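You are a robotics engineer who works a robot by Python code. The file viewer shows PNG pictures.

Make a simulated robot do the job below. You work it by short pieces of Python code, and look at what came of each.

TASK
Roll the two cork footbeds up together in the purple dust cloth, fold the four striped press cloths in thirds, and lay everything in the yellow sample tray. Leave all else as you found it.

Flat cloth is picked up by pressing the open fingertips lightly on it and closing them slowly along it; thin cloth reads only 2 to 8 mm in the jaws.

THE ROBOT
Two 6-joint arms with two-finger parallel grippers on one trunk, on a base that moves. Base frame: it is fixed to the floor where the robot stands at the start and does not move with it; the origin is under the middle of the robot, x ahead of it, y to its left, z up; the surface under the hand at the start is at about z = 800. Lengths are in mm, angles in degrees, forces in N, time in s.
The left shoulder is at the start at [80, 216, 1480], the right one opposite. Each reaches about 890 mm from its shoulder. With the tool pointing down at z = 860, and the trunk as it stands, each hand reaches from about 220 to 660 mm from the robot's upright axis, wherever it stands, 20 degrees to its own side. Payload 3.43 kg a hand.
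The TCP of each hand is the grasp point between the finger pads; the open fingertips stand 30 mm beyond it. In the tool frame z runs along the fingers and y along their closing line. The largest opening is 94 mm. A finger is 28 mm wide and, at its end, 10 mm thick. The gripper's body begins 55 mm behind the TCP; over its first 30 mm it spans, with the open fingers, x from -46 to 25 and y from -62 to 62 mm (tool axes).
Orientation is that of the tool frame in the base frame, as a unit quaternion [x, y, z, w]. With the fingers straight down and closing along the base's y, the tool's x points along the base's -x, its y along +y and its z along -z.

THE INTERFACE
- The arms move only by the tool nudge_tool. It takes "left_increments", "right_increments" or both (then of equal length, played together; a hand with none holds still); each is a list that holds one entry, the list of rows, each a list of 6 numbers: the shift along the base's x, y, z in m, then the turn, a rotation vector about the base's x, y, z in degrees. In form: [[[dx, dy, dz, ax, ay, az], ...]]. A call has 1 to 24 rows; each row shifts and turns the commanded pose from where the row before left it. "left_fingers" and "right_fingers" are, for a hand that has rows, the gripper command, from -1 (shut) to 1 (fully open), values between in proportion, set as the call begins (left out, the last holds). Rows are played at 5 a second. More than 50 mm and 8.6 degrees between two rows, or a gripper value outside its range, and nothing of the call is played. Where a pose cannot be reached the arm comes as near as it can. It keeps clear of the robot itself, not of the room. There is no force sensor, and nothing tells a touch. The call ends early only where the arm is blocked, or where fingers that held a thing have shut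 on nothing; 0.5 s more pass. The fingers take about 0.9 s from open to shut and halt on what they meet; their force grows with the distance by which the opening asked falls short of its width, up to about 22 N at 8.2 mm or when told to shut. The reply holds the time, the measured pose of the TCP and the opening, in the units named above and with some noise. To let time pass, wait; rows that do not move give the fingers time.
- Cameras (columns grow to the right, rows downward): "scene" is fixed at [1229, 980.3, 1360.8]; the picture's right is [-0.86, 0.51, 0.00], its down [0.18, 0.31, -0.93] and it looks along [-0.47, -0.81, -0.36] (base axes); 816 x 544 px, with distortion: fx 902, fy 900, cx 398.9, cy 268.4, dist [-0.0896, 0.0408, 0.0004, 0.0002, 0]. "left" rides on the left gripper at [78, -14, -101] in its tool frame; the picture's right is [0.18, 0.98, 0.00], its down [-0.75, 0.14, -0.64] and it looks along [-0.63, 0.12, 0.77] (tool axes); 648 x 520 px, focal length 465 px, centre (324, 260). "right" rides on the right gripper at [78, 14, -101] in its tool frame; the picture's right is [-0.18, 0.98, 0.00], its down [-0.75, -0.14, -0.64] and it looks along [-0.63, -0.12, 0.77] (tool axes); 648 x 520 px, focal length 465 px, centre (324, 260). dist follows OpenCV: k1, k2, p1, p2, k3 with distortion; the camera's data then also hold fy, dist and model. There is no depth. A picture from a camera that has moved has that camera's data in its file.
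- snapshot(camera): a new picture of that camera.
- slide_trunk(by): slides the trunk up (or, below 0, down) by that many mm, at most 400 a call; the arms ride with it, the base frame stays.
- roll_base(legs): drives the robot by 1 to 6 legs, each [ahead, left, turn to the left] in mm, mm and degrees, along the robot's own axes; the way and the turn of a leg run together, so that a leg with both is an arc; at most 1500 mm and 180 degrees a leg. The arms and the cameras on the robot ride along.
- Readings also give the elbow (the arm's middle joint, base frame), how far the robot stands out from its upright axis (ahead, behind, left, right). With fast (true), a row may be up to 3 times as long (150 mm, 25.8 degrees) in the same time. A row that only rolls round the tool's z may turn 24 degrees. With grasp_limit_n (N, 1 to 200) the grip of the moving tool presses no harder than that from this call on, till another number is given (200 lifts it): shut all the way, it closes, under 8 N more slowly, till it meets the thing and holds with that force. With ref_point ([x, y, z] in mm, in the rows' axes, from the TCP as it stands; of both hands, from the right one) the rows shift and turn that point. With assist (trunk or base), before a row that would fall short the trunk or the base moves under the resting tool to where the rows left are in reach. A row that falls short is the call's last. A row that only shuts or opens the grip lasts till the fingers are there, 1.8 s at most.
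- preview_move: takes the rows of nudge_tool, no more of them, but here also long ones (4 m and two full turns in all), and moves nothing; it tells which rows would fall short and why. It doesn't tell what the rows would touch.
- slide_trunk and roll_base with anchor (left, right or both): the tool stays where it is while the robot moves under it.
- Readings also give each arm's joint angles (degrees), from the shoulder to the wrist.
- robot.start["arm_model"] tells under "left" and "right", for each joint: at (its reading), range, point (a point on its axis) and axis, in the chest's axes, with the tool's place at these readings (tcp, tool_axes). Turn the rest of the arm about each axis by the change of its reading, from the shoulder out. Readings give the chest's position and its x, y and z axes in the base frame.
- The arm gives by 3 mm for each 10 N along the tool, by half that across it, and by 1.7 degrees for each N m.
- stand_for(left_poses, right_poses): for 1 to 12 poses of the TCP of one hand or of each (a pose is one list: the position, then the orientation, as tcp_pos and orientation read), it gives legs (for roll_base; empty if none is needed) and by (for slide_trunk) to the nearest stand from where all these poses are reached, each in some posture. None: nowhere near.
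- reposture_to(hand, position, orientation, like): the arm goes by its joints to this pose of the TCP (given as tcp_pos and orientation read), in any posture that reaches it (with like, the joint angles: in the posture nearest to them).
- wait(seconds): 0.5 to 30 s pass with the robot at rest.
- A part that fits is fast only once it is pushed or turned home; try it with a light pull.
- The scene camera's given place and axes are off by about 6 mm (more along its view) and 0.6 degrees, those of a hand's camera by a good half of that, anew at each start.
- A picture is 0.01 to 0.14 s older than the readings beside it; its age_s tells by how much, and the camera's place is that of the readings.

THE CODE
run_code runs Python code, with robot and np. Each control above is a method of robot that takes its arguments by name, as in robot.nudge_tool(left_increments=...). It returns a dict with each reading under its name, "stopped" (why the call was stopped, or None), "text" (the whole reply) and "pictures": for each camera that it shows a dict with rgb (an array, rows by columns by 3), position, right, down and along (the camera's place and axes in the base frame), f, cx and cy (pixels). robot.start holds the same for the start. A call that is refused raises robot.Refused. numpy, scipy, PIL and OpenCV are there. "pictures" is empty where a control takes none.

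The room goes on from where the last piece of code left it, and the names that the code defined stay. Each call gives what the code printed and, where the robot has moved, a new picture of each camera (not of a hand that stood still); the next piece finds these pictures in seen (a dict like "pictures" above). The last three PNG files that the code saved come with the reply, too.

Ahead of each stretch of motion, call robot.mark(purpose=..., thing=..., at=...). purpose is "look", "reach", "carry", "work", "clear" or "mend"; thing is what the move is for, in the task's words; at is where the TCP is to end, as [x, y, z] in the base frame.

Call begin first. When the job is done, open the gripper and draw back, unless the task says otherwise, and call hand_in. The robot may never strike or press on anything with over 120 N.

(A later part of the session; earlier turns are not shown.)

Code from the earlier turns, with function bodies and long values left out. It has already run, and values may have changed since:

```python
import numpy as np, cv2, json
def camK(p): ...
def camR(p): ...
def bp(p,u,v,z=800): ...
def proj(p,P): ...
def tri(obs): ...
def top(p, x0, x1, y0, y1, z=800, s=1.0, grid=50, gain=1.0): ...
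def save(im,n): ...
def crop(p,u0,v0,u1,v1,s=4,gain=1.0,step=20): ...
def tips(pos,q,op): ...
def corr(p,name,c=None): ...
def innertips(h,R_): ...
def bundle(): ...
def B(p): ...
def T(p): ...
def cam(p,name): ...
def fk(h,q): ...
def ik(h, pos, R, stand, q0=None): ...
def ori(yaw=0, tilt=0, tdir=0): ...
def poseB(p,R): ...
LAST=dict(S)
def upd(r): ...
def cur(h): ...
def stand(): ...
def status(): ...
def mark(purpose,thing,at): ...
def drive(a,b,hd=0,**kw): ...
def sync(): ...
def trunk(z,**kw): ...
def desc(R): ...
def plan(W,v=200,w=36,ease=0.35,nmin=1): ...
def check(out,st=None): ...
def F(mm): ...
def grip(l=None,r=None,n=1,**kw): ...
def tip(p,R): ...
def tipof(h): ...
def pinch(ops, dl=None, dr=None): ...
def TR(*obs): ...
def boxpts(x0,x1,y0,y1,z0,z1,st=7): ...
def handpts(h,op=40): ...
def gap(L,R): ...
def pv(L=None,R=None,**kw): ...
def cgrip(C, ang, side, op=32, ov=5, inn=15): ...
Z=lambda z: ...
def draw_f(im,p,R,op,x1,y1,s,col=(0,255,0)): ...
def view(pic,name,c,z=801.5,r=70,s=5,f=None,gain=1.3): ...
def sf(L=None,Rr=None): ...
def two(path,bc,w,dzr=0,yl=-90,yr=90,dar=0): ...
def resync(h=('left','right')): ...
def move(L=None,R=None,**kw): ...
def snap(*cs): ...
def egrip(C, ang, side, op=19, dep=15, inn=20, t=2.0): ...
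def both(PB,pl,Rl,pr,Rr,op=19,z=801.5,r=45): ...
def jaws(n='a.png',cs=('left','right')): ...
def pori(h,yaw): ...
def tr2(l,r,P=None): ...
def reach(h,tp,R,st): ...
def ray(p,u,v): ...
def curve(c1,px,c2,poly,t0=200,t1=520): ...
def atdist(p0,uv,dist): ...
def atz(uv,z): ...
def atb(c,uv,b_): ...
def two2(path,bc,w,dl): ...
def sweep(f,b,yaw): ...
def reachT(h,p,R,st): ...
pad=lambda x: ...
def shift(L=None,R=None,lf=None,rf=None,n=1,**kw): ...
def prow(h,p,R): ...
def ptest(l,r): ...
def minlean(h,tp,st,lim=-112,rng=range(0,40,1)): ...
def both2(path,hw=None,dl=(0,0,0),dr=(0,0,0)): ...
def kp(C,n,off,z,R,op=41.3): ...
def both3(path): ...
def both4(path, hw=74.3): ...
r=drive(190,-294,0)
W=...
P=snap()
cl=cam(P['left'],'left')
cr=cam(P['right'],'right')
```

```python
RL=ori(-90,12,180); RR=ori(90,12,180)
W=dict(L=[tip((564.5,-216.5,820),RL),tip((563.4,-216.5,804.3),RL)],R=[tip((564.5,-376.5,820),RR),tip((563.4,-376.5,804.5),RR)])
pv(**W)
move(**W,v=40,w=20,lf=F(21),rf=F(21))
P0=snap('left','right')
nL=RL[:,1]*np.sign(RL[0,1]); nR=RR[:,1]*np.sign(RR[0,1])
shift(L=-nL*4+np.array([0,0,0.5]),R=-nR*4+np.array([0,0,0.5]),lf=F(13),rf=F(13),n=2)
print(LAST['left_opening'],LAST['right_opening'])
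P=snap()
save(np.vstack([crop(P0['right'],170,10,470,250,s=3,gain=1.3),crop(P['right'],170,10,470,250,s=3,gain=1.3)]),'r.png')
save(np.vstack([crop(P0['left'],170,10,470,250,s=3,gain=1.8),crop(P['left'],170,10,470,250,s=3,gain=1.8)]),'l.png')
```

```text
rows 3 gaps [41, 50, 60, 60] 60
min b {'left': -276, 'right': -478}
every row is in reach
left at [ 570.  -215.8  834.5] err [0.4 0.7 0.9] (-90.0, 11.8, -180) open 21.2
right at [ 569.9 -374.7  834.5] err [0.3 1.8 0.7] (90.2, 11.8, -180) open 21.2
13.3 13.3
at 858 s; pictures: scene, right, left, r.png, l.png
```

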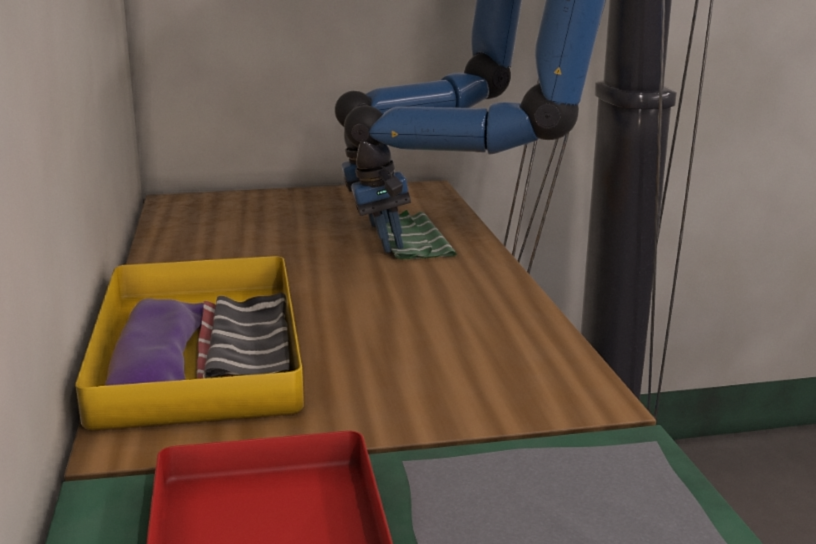

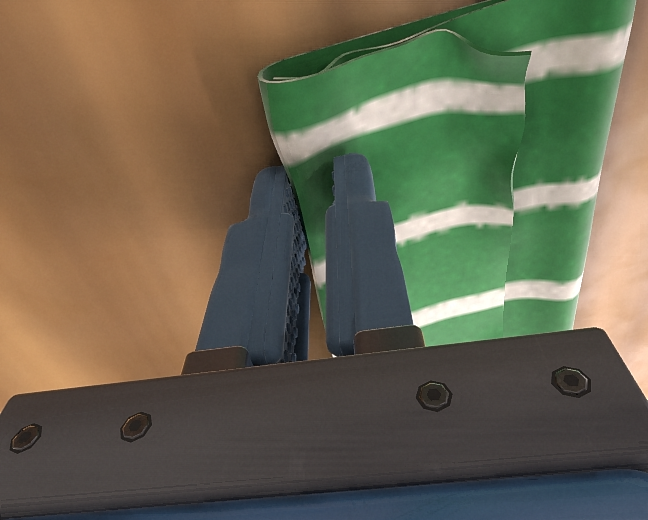

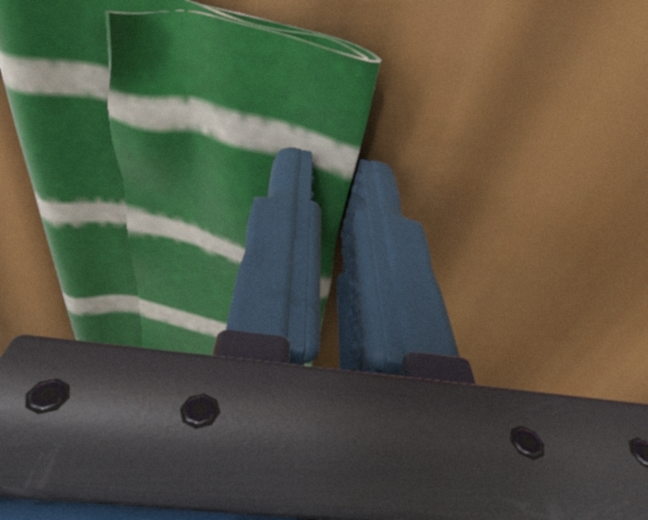

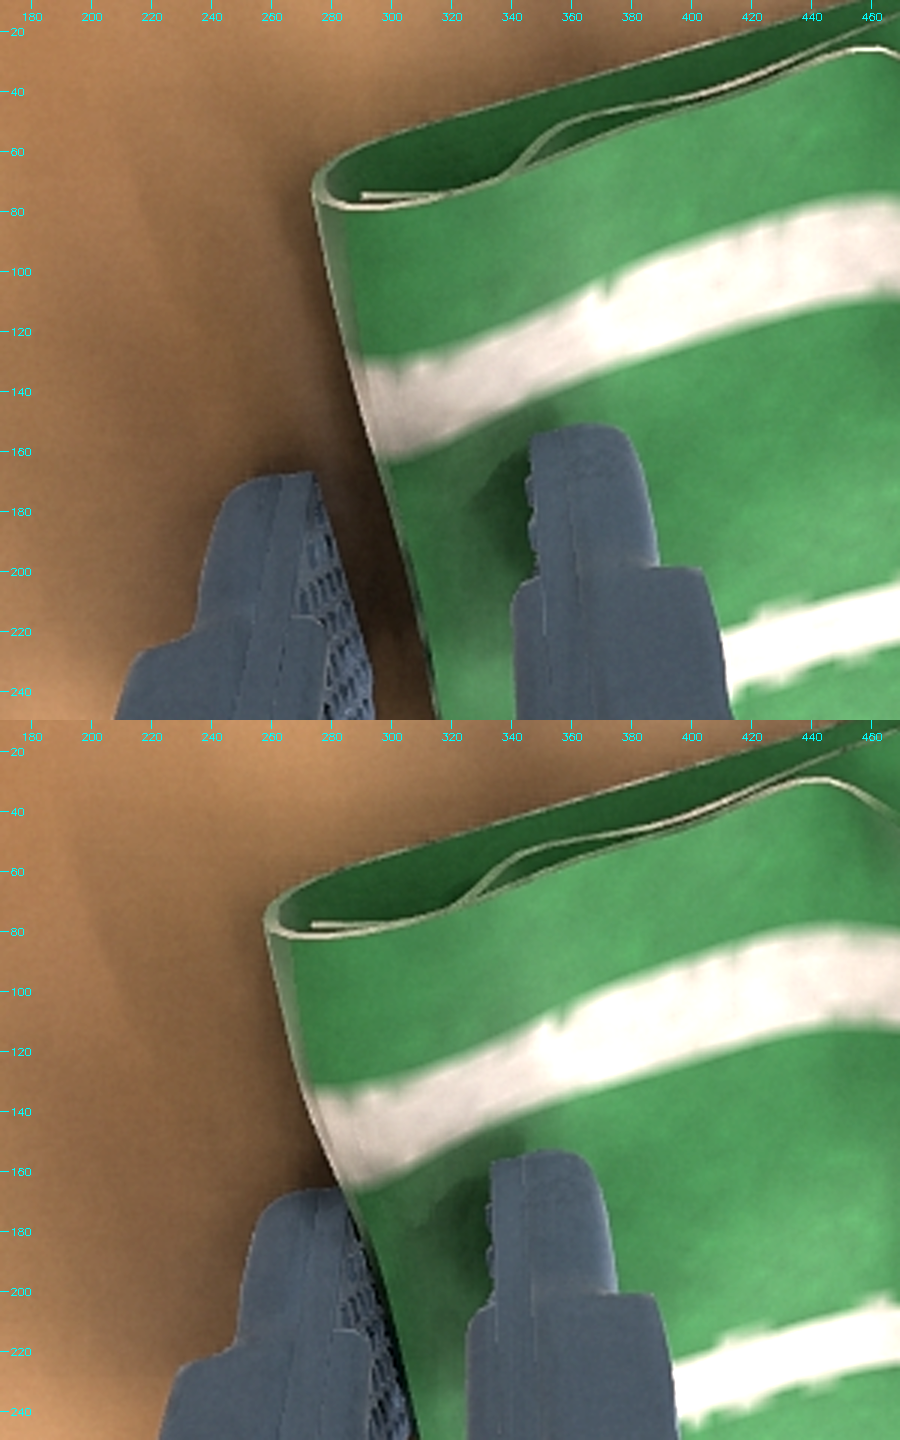

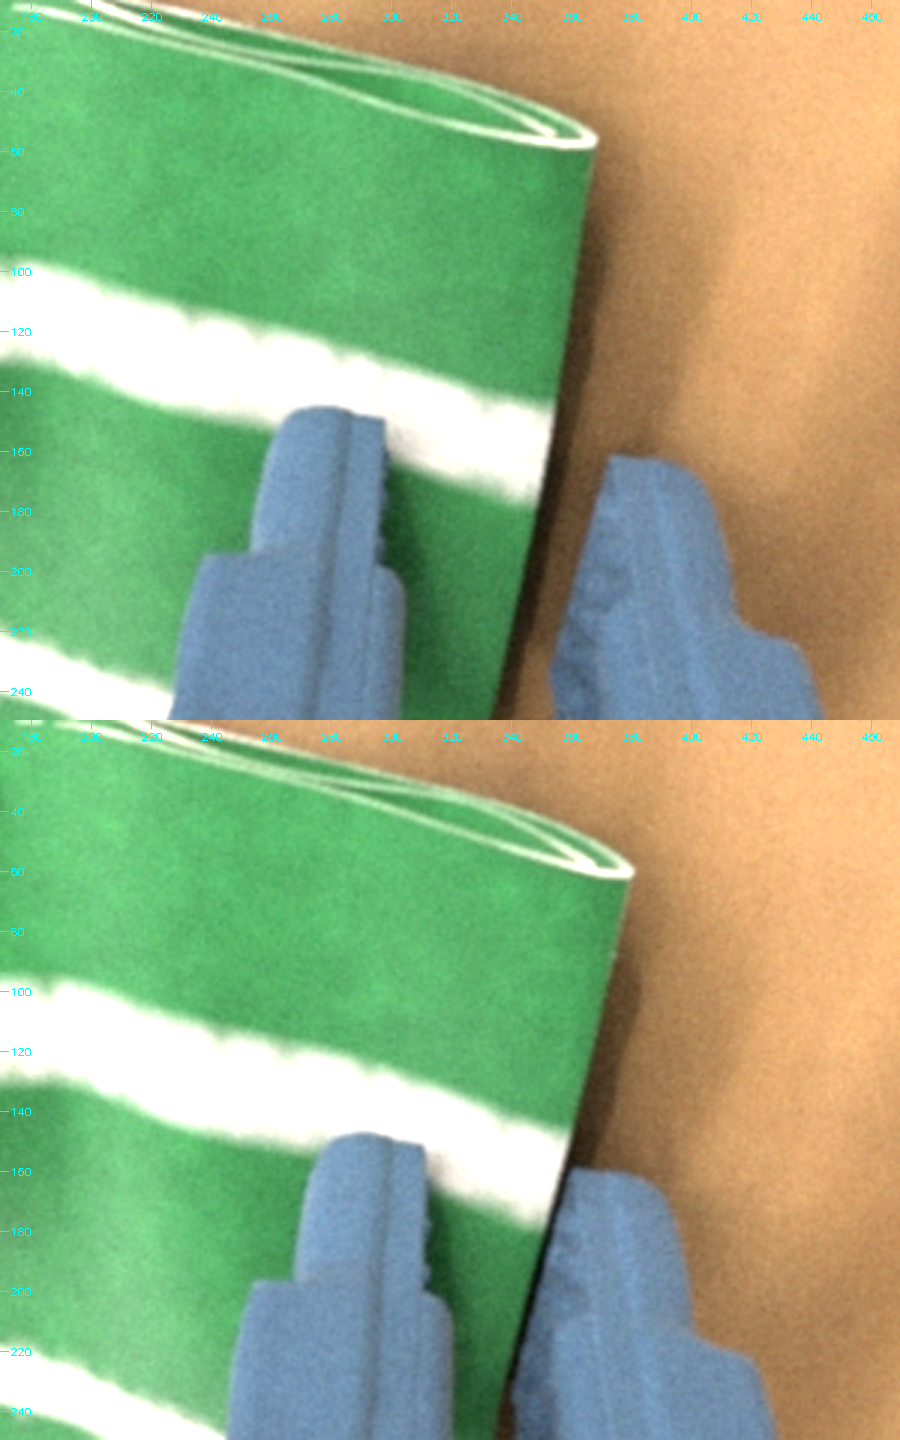

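```python
status()
for nm,PP,pts in [('before',P0,[(354,143),(349,178)]),('now',P,[(359.5,146),(352,179)])]:
    cl=cam(PP['left'],'left')
    print('L',nm,[atb(cl,p,b).round(1).tolist() for p,b in zip(pts,(-195.2,-205.9))])
for nm,PP,pts in [('before',P0,[(286,128),(296,162)]),('now',P,[(272,132),(285,164)])]:
    cr=cam(PP['right'],'right')
    print('R',nm,[atb(cr,p,b).round(1).tolist() for p,b in zip(pts,(-403.3,-392.8))])
TR((P,'scene',393.5,254.5),(P,'left',380,61))
save(crop(P['scene'],370,225,420,270,s=18,gain=1.6,step=10),'s.png')
```

```text
left [ 566.5 -216.1  836.1] (-90.0, 11.8, -180) open 13.3 q [-22.8, 1.7, 0.0, 87.4, 4.7, -100.0, -67.2]
right [ 565.7 -374.9  835.3] (90.2, 11.8, -180) open 13.3 q [-21.4, 0.8, 0.0, 88.3, 4.4, -100.0, -68.1]
stand [ 193.3 -292.5    0.3 1440.2] clock 857.5
L before [[568.5, -195.2, 808.4], [569.6, -205.9, 809.0]]
L now [[566.7, -195.2, 811.8], [567.0, -205.9, 811.5]]
R before [[569.0, -403.3, 811.7], [568.6, -392.8, 812.0]]
R now [[569.1, -403.3, 811.9], [567.9, -392.8, 811.6]]
[ 566.3 -172.8  809.7] [array([-0., -0.]), array([-0.2, -0.1])]
at 858 s; pictures: s.png
```

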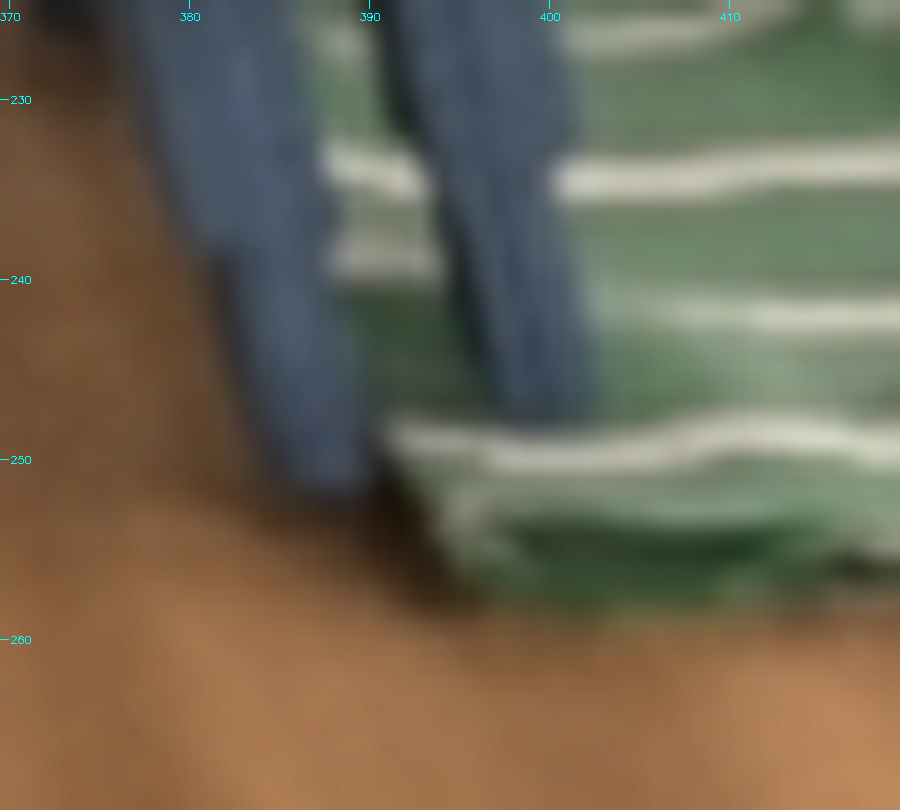

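```python
shift(L=-nL*2.5+np.array([0,0,0.5]),R=-nR*2.5+np.array([0,0,1.]),lf=F(8),rf=F(8),n=2)
print(LAST['left_opening'],LAST['right_opening'])
P=snap('left','right')
save(np.hstack([crop(P['right'],200,20,440,250,s=3,gain=1.3),crop(P['left'],200,20,440,250,s=3,gain=1.8)]),'r.png')
```

```text
6.8 8.3
at 858 s; pictures: scene, right, left, r.png
```

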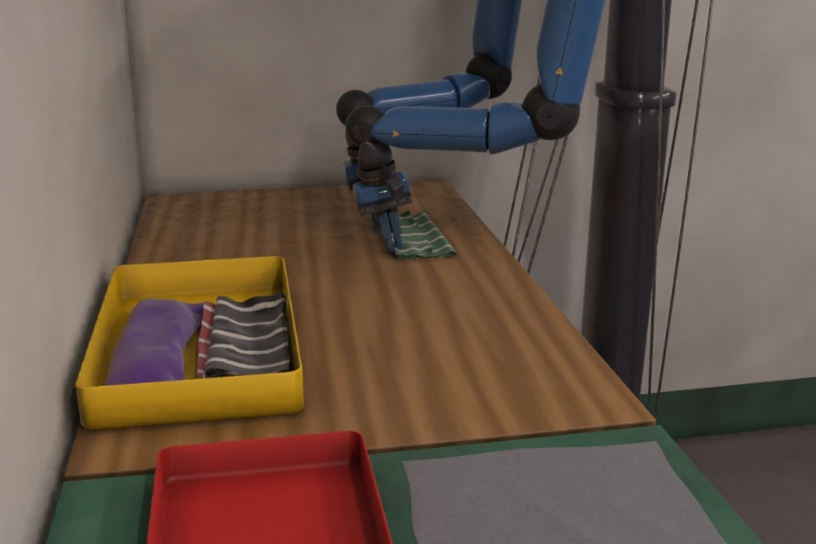

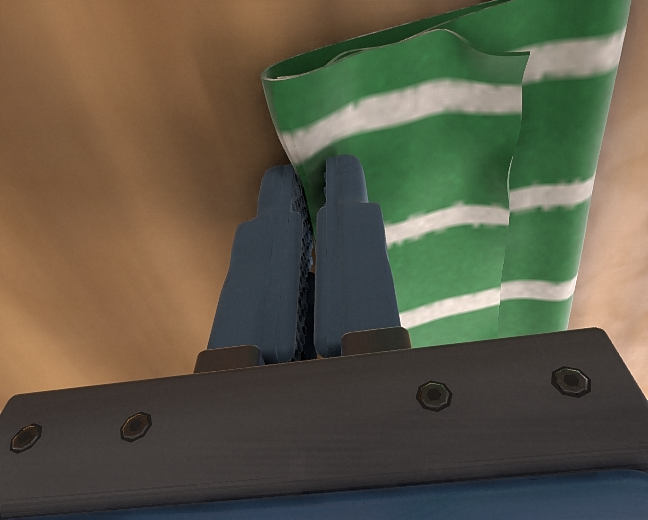

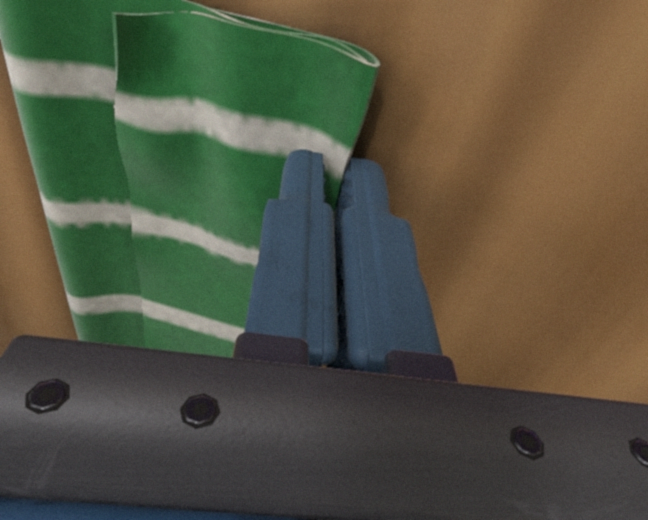

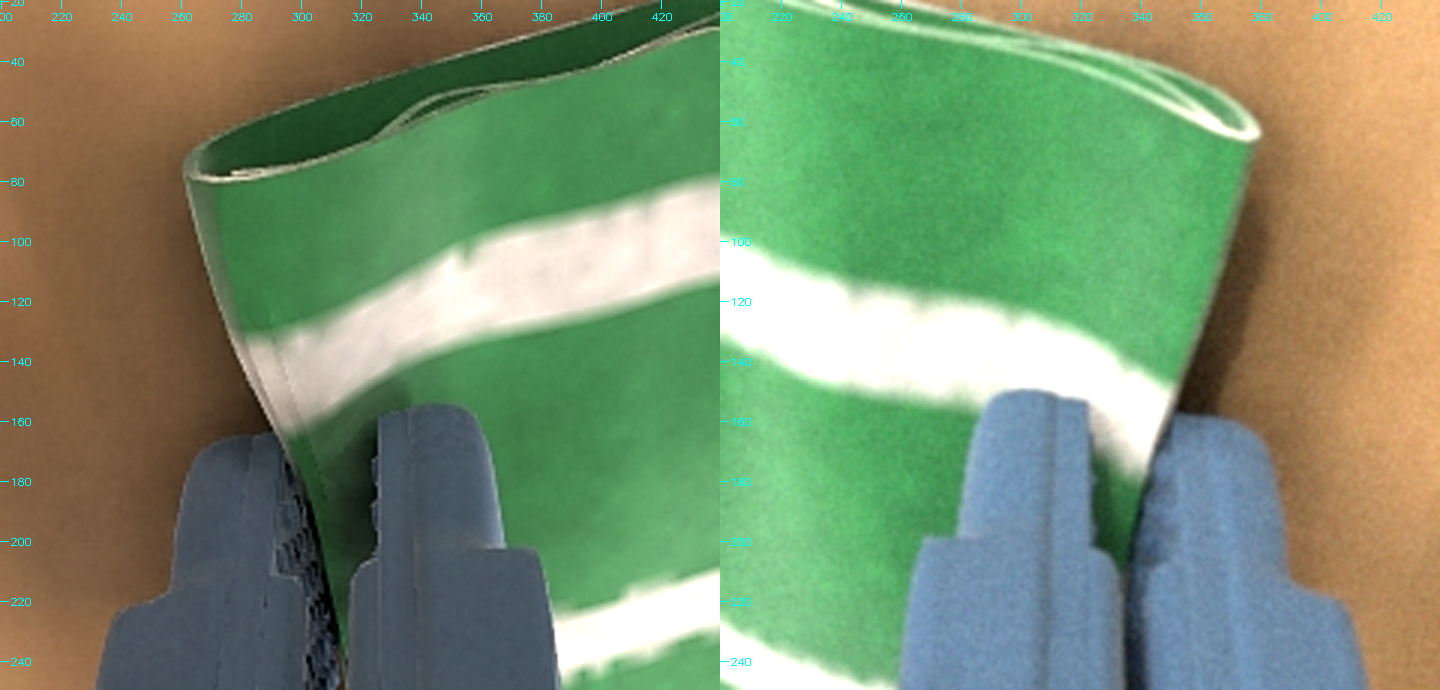

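```python
cl=cam(P['left'],'left'); cr=cam(P['right'],'right')
print('L',[atb(cl,p,b).round(1).tolist() for p,b in zip([(351,149),(340,181)],(-195.2,-205.9))])
print('R',[atb(cr,p,b).round(1).tolist() for p,b in zip([(278,133),(294,165)],(-403.3,-392.8))])
print([ (cur(h)[0]+30*cur(h)[1][:,2]).round(1) for h in('left','right')])
shift(L=np.array([-1.5,0,-2.]),R=np.array([-2,0,-1.5]),lf=-1,rf=-1,n=3)
status()
P=snap()
save(np.hstack([crop(P['right'],200,20,440,250,s=3,gain=1.3),crop(P['left'],200,20,440,250,s=3,gain=1.8)]),'r.png')
```

```text
L [[562.4, -195.2, 814.4], [561.4, -205.9, 814.0]]
R [[564.9, -403.3, 814.1], [562.8, -392.8, 814.3]]
[array([ 557.8, -215.5,  807.4]), array([ 556.9, -375.3,  807.5])]
left [ 563.3 -215.6  837.5] (-90.0, 11.9, -180) open 4.0 q [-22.9, 1.2, 0.0, 88.1, 4.7, -100.3, -67.0]
right [ 561.2 -375.   835.6] (90.2, 11.8, -180) open 4.7 q [-21.6, 0.2, 0.0, 89.0, 4.5, -100.1, -67.8]
stand [ 192.7 -292.5    0.3 1440.3] clock 859.7
at 860 s; pictures: scene, right, r.png
```

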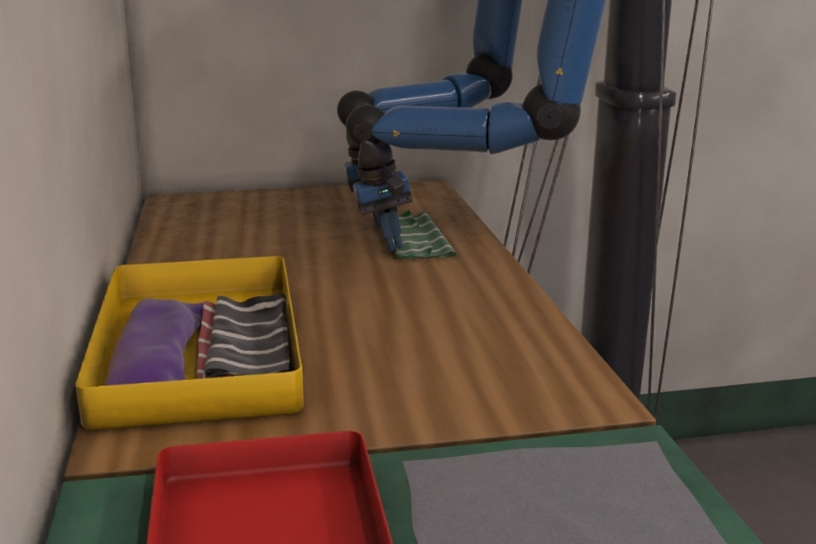

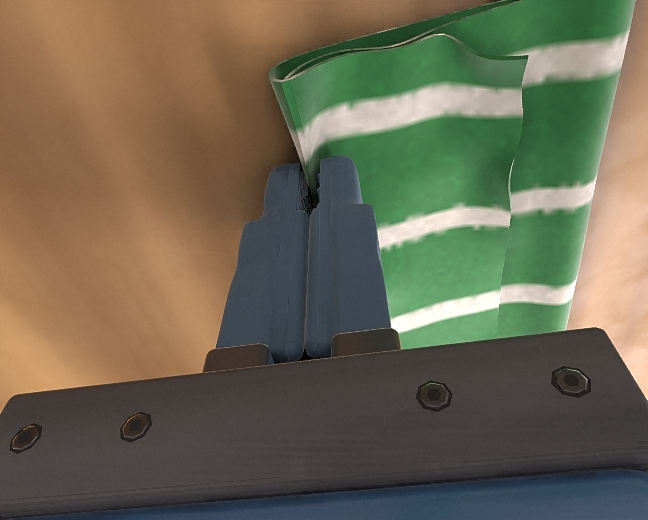

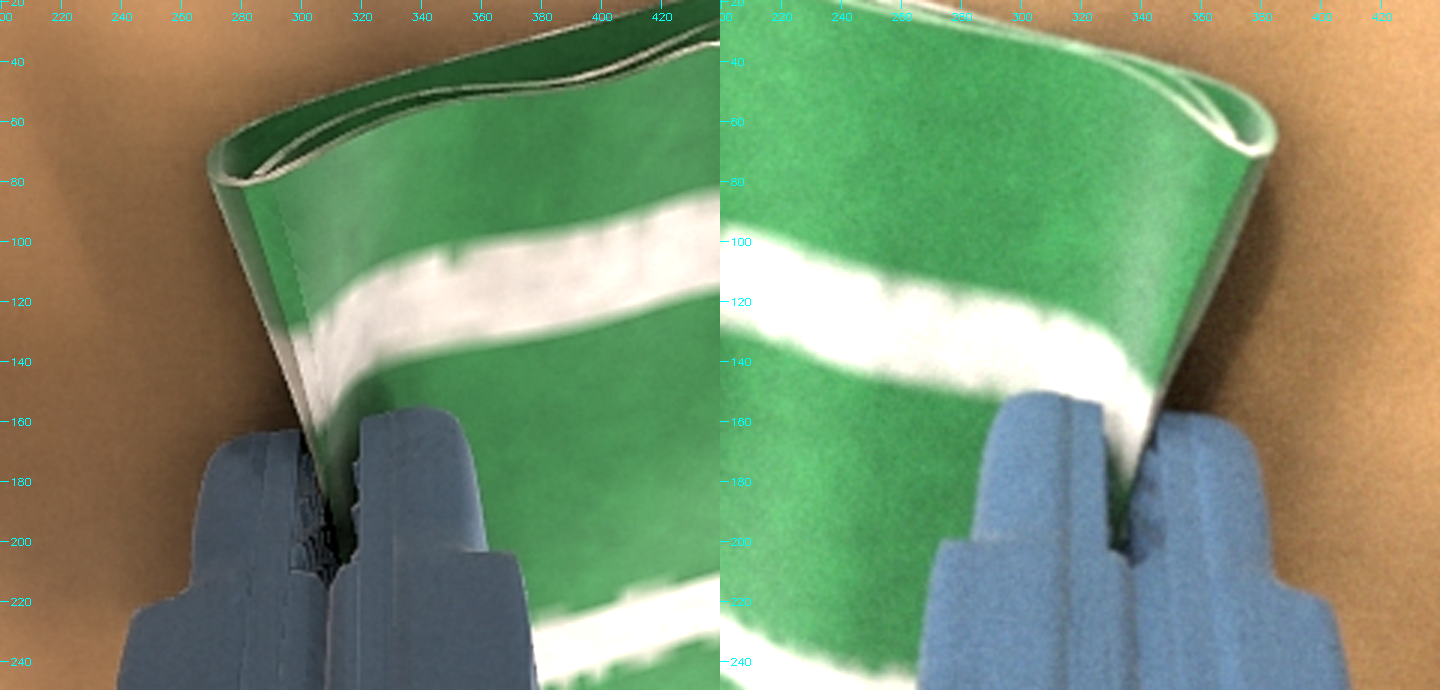

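```python
mark('carry','green striped press cloth',(885,154,870))
W=both3([(557,-296,850,-4,79.6),(580,-296,915,7,79.6),(650,-296,990,16,79.6)])
pv(**W)
move(**W,v=100)
P=snap()
save(crop(P['scene'],300,100,460,290,s=5,gain=1.6),'s.png')
```

```text
rows 8 gaps [60, 59, 59, 59, 59, 59, 59, 59, 59] 59
min b {'left': -266, 'right': -478}
every row is in reach
left at [ 642.3 -215.5 1019.3] err [0.5 0.9 0.5] (-89.9, 15.9, -1) open 3.2
right at [ 642.  -373.8 1018.8] err [ 0.3  1.8 -0. ] (90.2, 16.2, -1) open 4.3
at 864 s; pictures: scene, right, left, s.png
```

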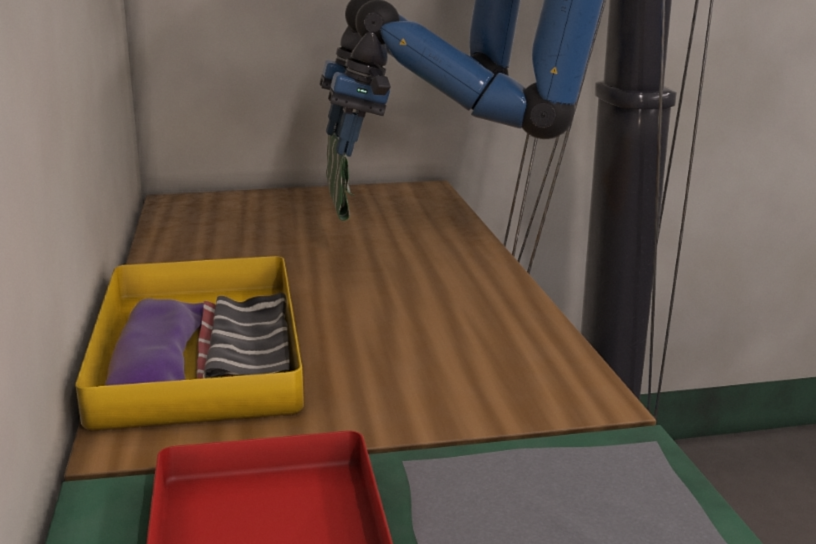

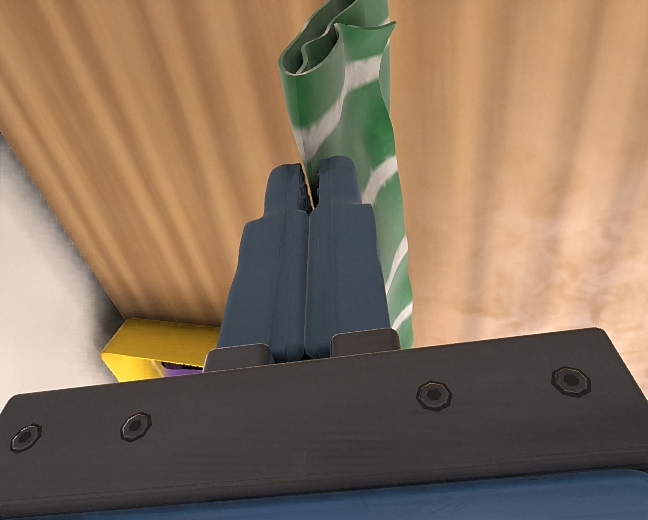

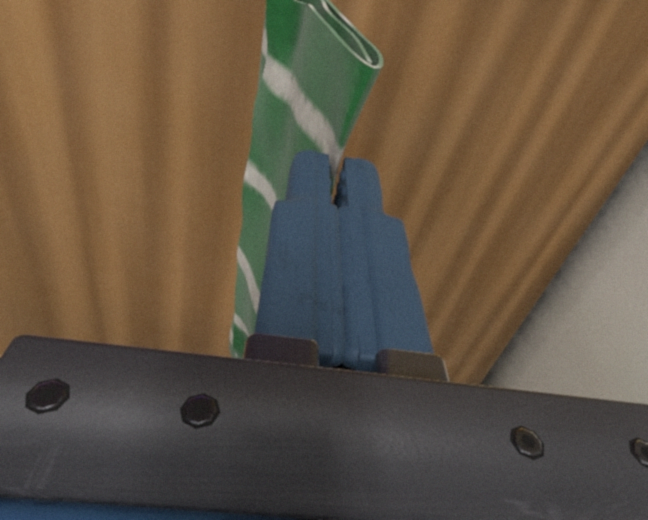

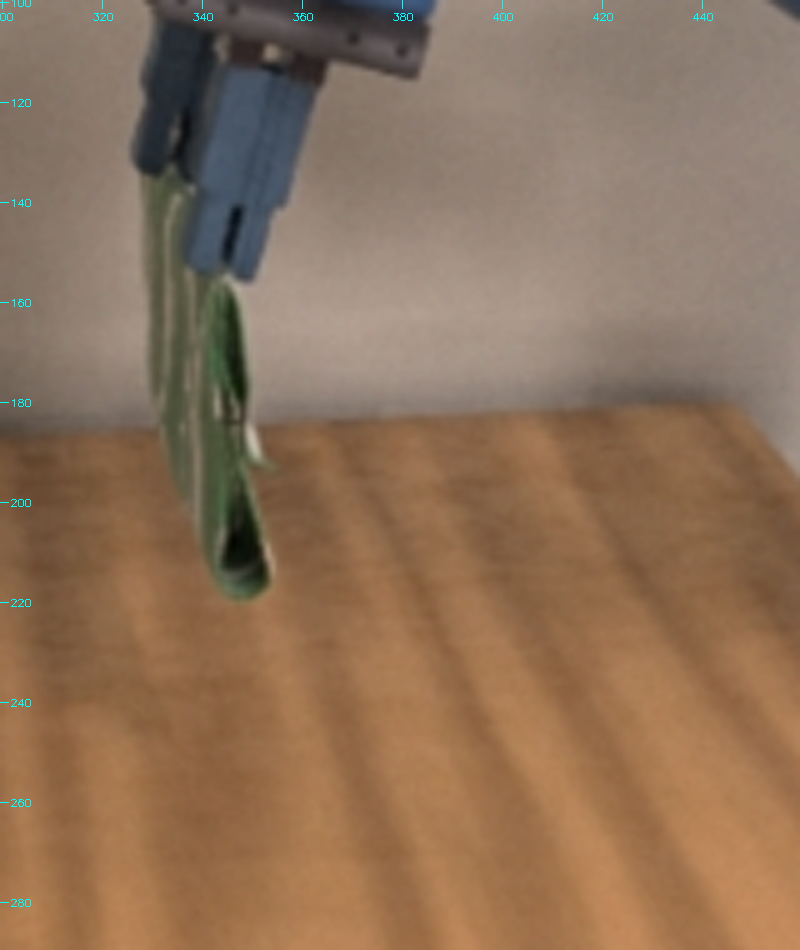

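```python
r=drive(190,80,0); print(r['stopped']); status()
P=snap()
c=cam(P['scene'],'scene')
save(crop(P['scene'],310,170,430,340,s=6,gain=1.6,step=10),'s.png')
```

```text
None
left [ 640.   158.6 1019.5] (-90.1, 15.9, 0) open 3.2 q [-24.2, 2.7, 0.0, 119.3, -6.7, -107.3, -68.9]
right [ 639.7    0.2 1019. ] (90.1, 16.1, -1) open 4.3 q [-23.1, 1.9, 0.0, 120.0, -6.8, -107.1, -69.6]
stand [ 191.4   82.5    0.5 1440.2] clock 867.1
at 867 s; pictures: scene, right, left, s.png
```

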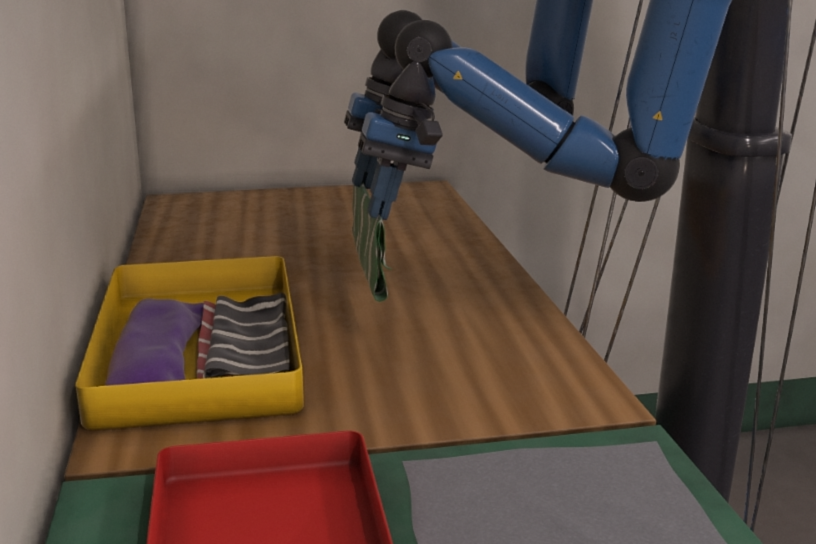

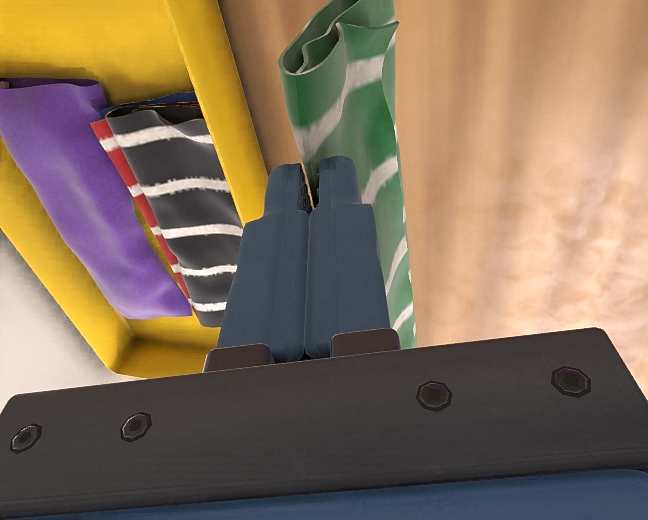

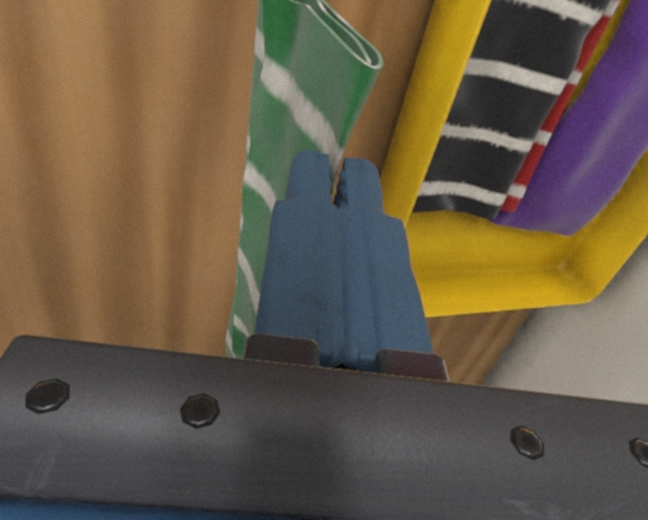

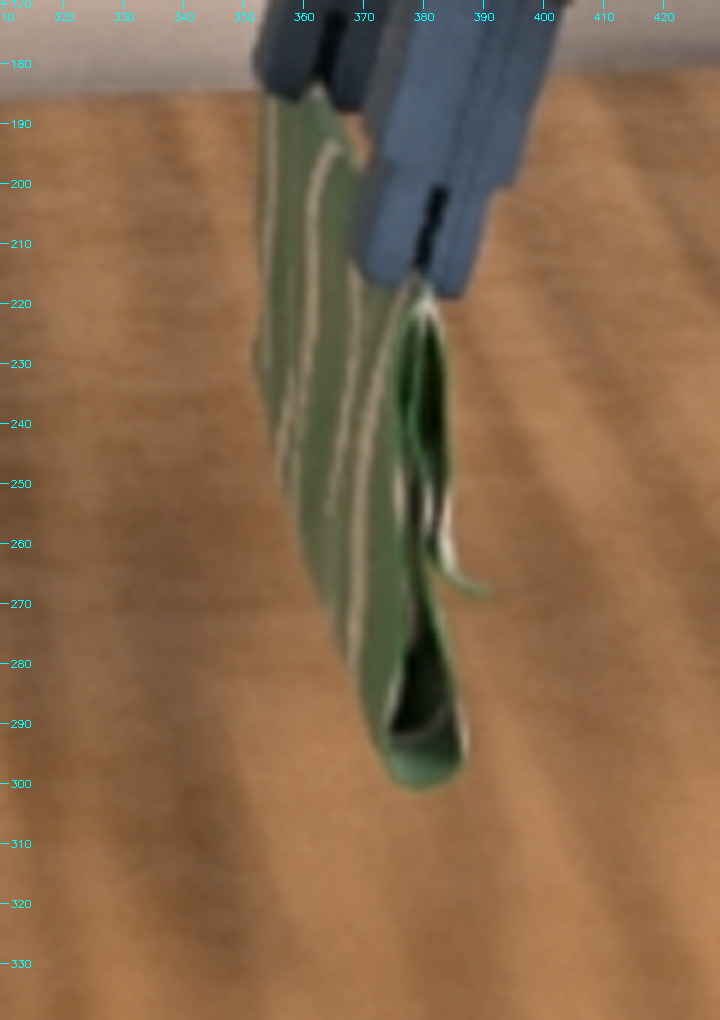

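```python
print(atb(c,(379,301),200).round(1),atb(c,(352,232),-42).round(1),atb(c,(391,268),200).round(1))
st=stand()
for ch,tps in [(1440,[(720,990),(788,990)]),(1386,[(788,936),(840,897),(875,862),(892,840),(902,842),(900,870),(880,900)])]:
    for tp in tps:
        print(ch,tp,[ (lambda r:(r[0] if r else None))(minlean(h,(tp[0],b,tp[1]),(st[0],st[1],st[2],ch))) for h,b in(('left',230),('right',71))])
```

```text
[651.6 200.  880.1] [656.7 -42.  900.8] [634.6 200.  927.4]
1440 (720, 990) [8, 5]
1440 (788, 990) [0, 0]
1386 (788, 936) [0, 0]
1386 (840, 897) [0, 0]
1386 (875, 862) [0, 4]
1386 (892, 840) [5, 12]
1386 (902, 842) [7, 14]
1386 (900, 870) [3, 10]
1386 (880, 900) [0, 1]
at 867 s; pictures: none, as the robot has not moved
```

```python
for ch,tps in [(1440,[(715,1020),(788,1048)]),(1336,[(788,944),(788,936),(840,897),(875,862),(892,840),(902,842)])]:
    for tp in tps:
        print(ch,tp,[ (lambda r:(r[0] if r else None))(minlean(h,(tp[0],b,tp[1]),(st[0],st[1],st[2],ch))) for h,b in(('left',230),('right',71))])
W=both3([(715,115,1020,15,79.4),(788,151,1048,13,79.4)])
pv(**W)
move(**W,v=120)
trunk(1336)
status()
P=snap()
save(crop(P['scene'],170,220,320,400,s=5,gain=1.5),'s.png')
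```

```text
1440 (715, 1020) [15, 13]
1440 (788, 1048) [14, 9]
1336 (788, 944) [14, 9]
1336 (788, 936) [12, 7]
1336 (840, 897) [0, 0]
1336 (875, 862) [0, 0]
1336 (892, 840) [0, 5]
1336 (902, 842) [1, 8]
rows 6 gaps [57, 58, 58, 58, 58, 58, 58] 58
min b {'left': 108, 'right': -101}
every row is in reach
left at [ 781.4  229.6 1077.1] err [ 0.2 -0.8 -0.1] (-90.2, 12.7, 1) open 3.2
right at [ 781.1   70.5 1077.2] err [-0.1 -1.1 -0. ] (90.2, 13.2, 0) open 4.3
left [781.2 229.9 973.3] (-90.2, 12.7, 1) open 3.2 q [-8.5, 25.1, 0.0, 99.4, -2.1, -111.8, -83.0]
right [781.4  70.2 973.8] (90.2, 13.2, 0) open 4.3 q [-23.7, 30.2, 0.0, 90.8, -5.6, -108.7, -68.6]
stand [ 191.3   80.8    0.5 1336.5] clock 871.7
at 872 s; pictures: scene, right, left, s.png
```

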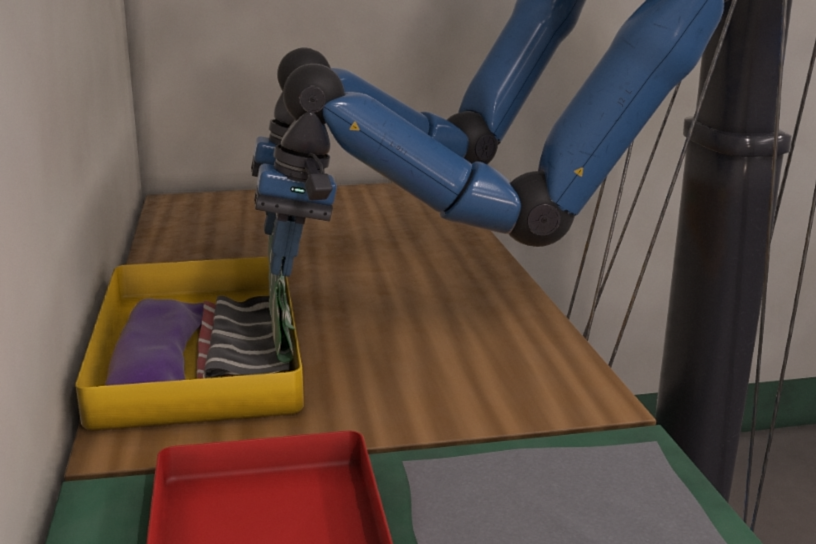

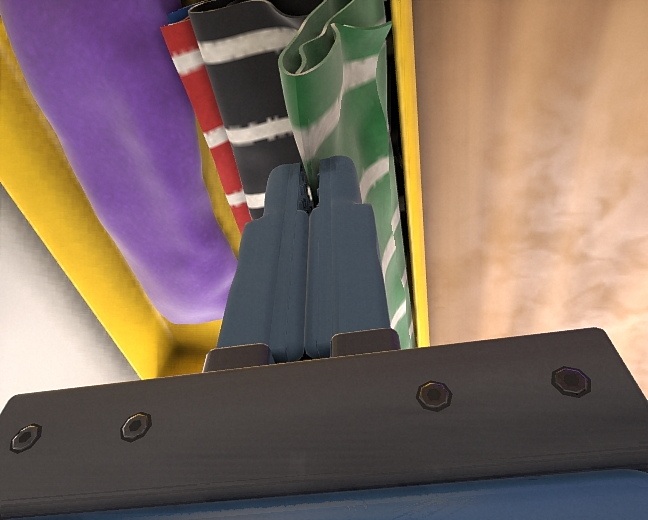

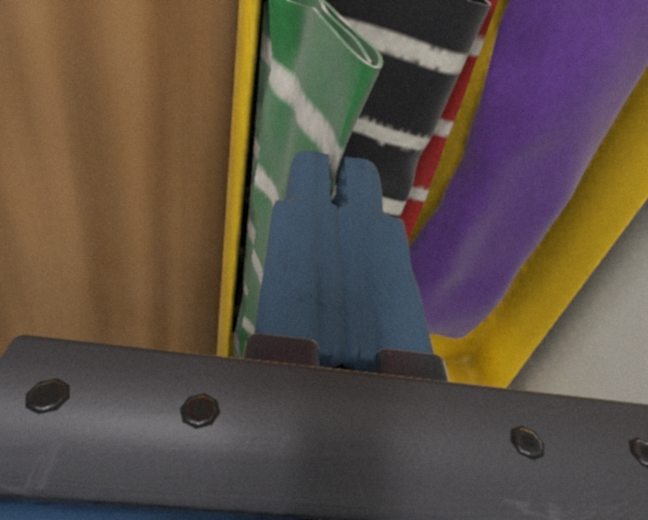

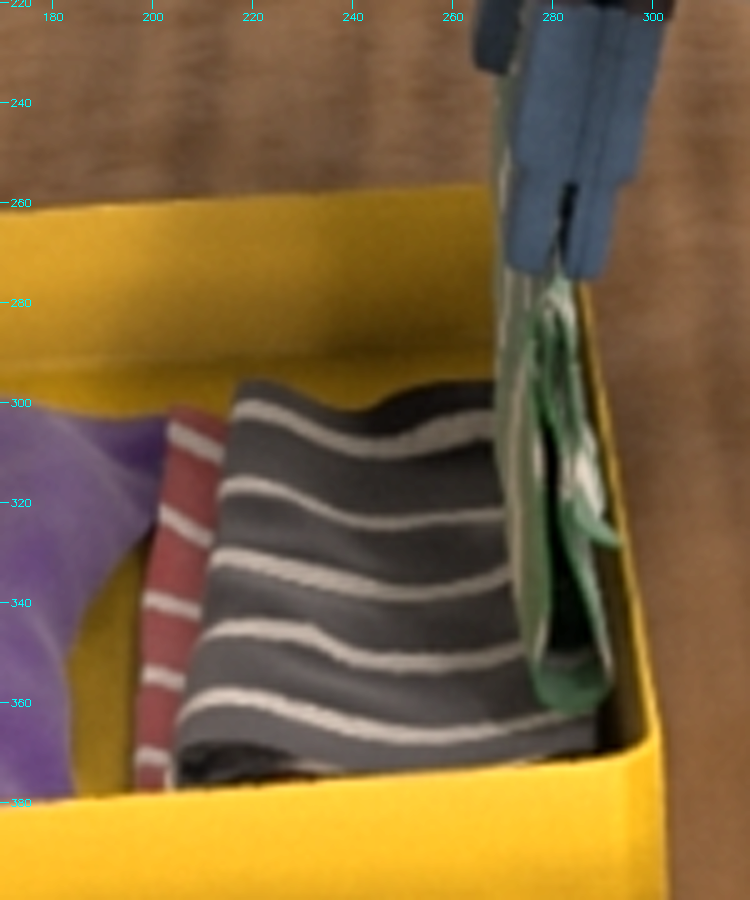

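```python
W=both3([(795,151,932,12,79.4),(840,151,896,8,79.4),(872,151,863,5,79.4),(888,151,843,5,79.4)])
pv(**W)
move(**W,v=60)
P=snap()
save(crop(P['scene'],170,260,320,400,s=6,gain=1.5),'s.png')
save(crop(P['right'],200,0,648,220,s=2.7,gain=1.3),'r.png')
save(crop(P['left'],0,0,448,220,s=2.7,gain=1.8),'l.png')
```

```text
rows 6 gaps [59, 58, 58, 58, 58, 58, 58] 58
min b {'left': 179, 'right': -31}
every row is in reach
left at [885.1 230.6 872. ] err [-0.3  0.2 -0.9] (-89.9, 5.4, 0) open 3.2
right at [884.9  71.  872.2] err [-0.5 -0.6 -0.7] (89.8, 4.8, 0) open 4.3
at 875 s; pictures: scene, right, left, s.png, r.png, l.png
```

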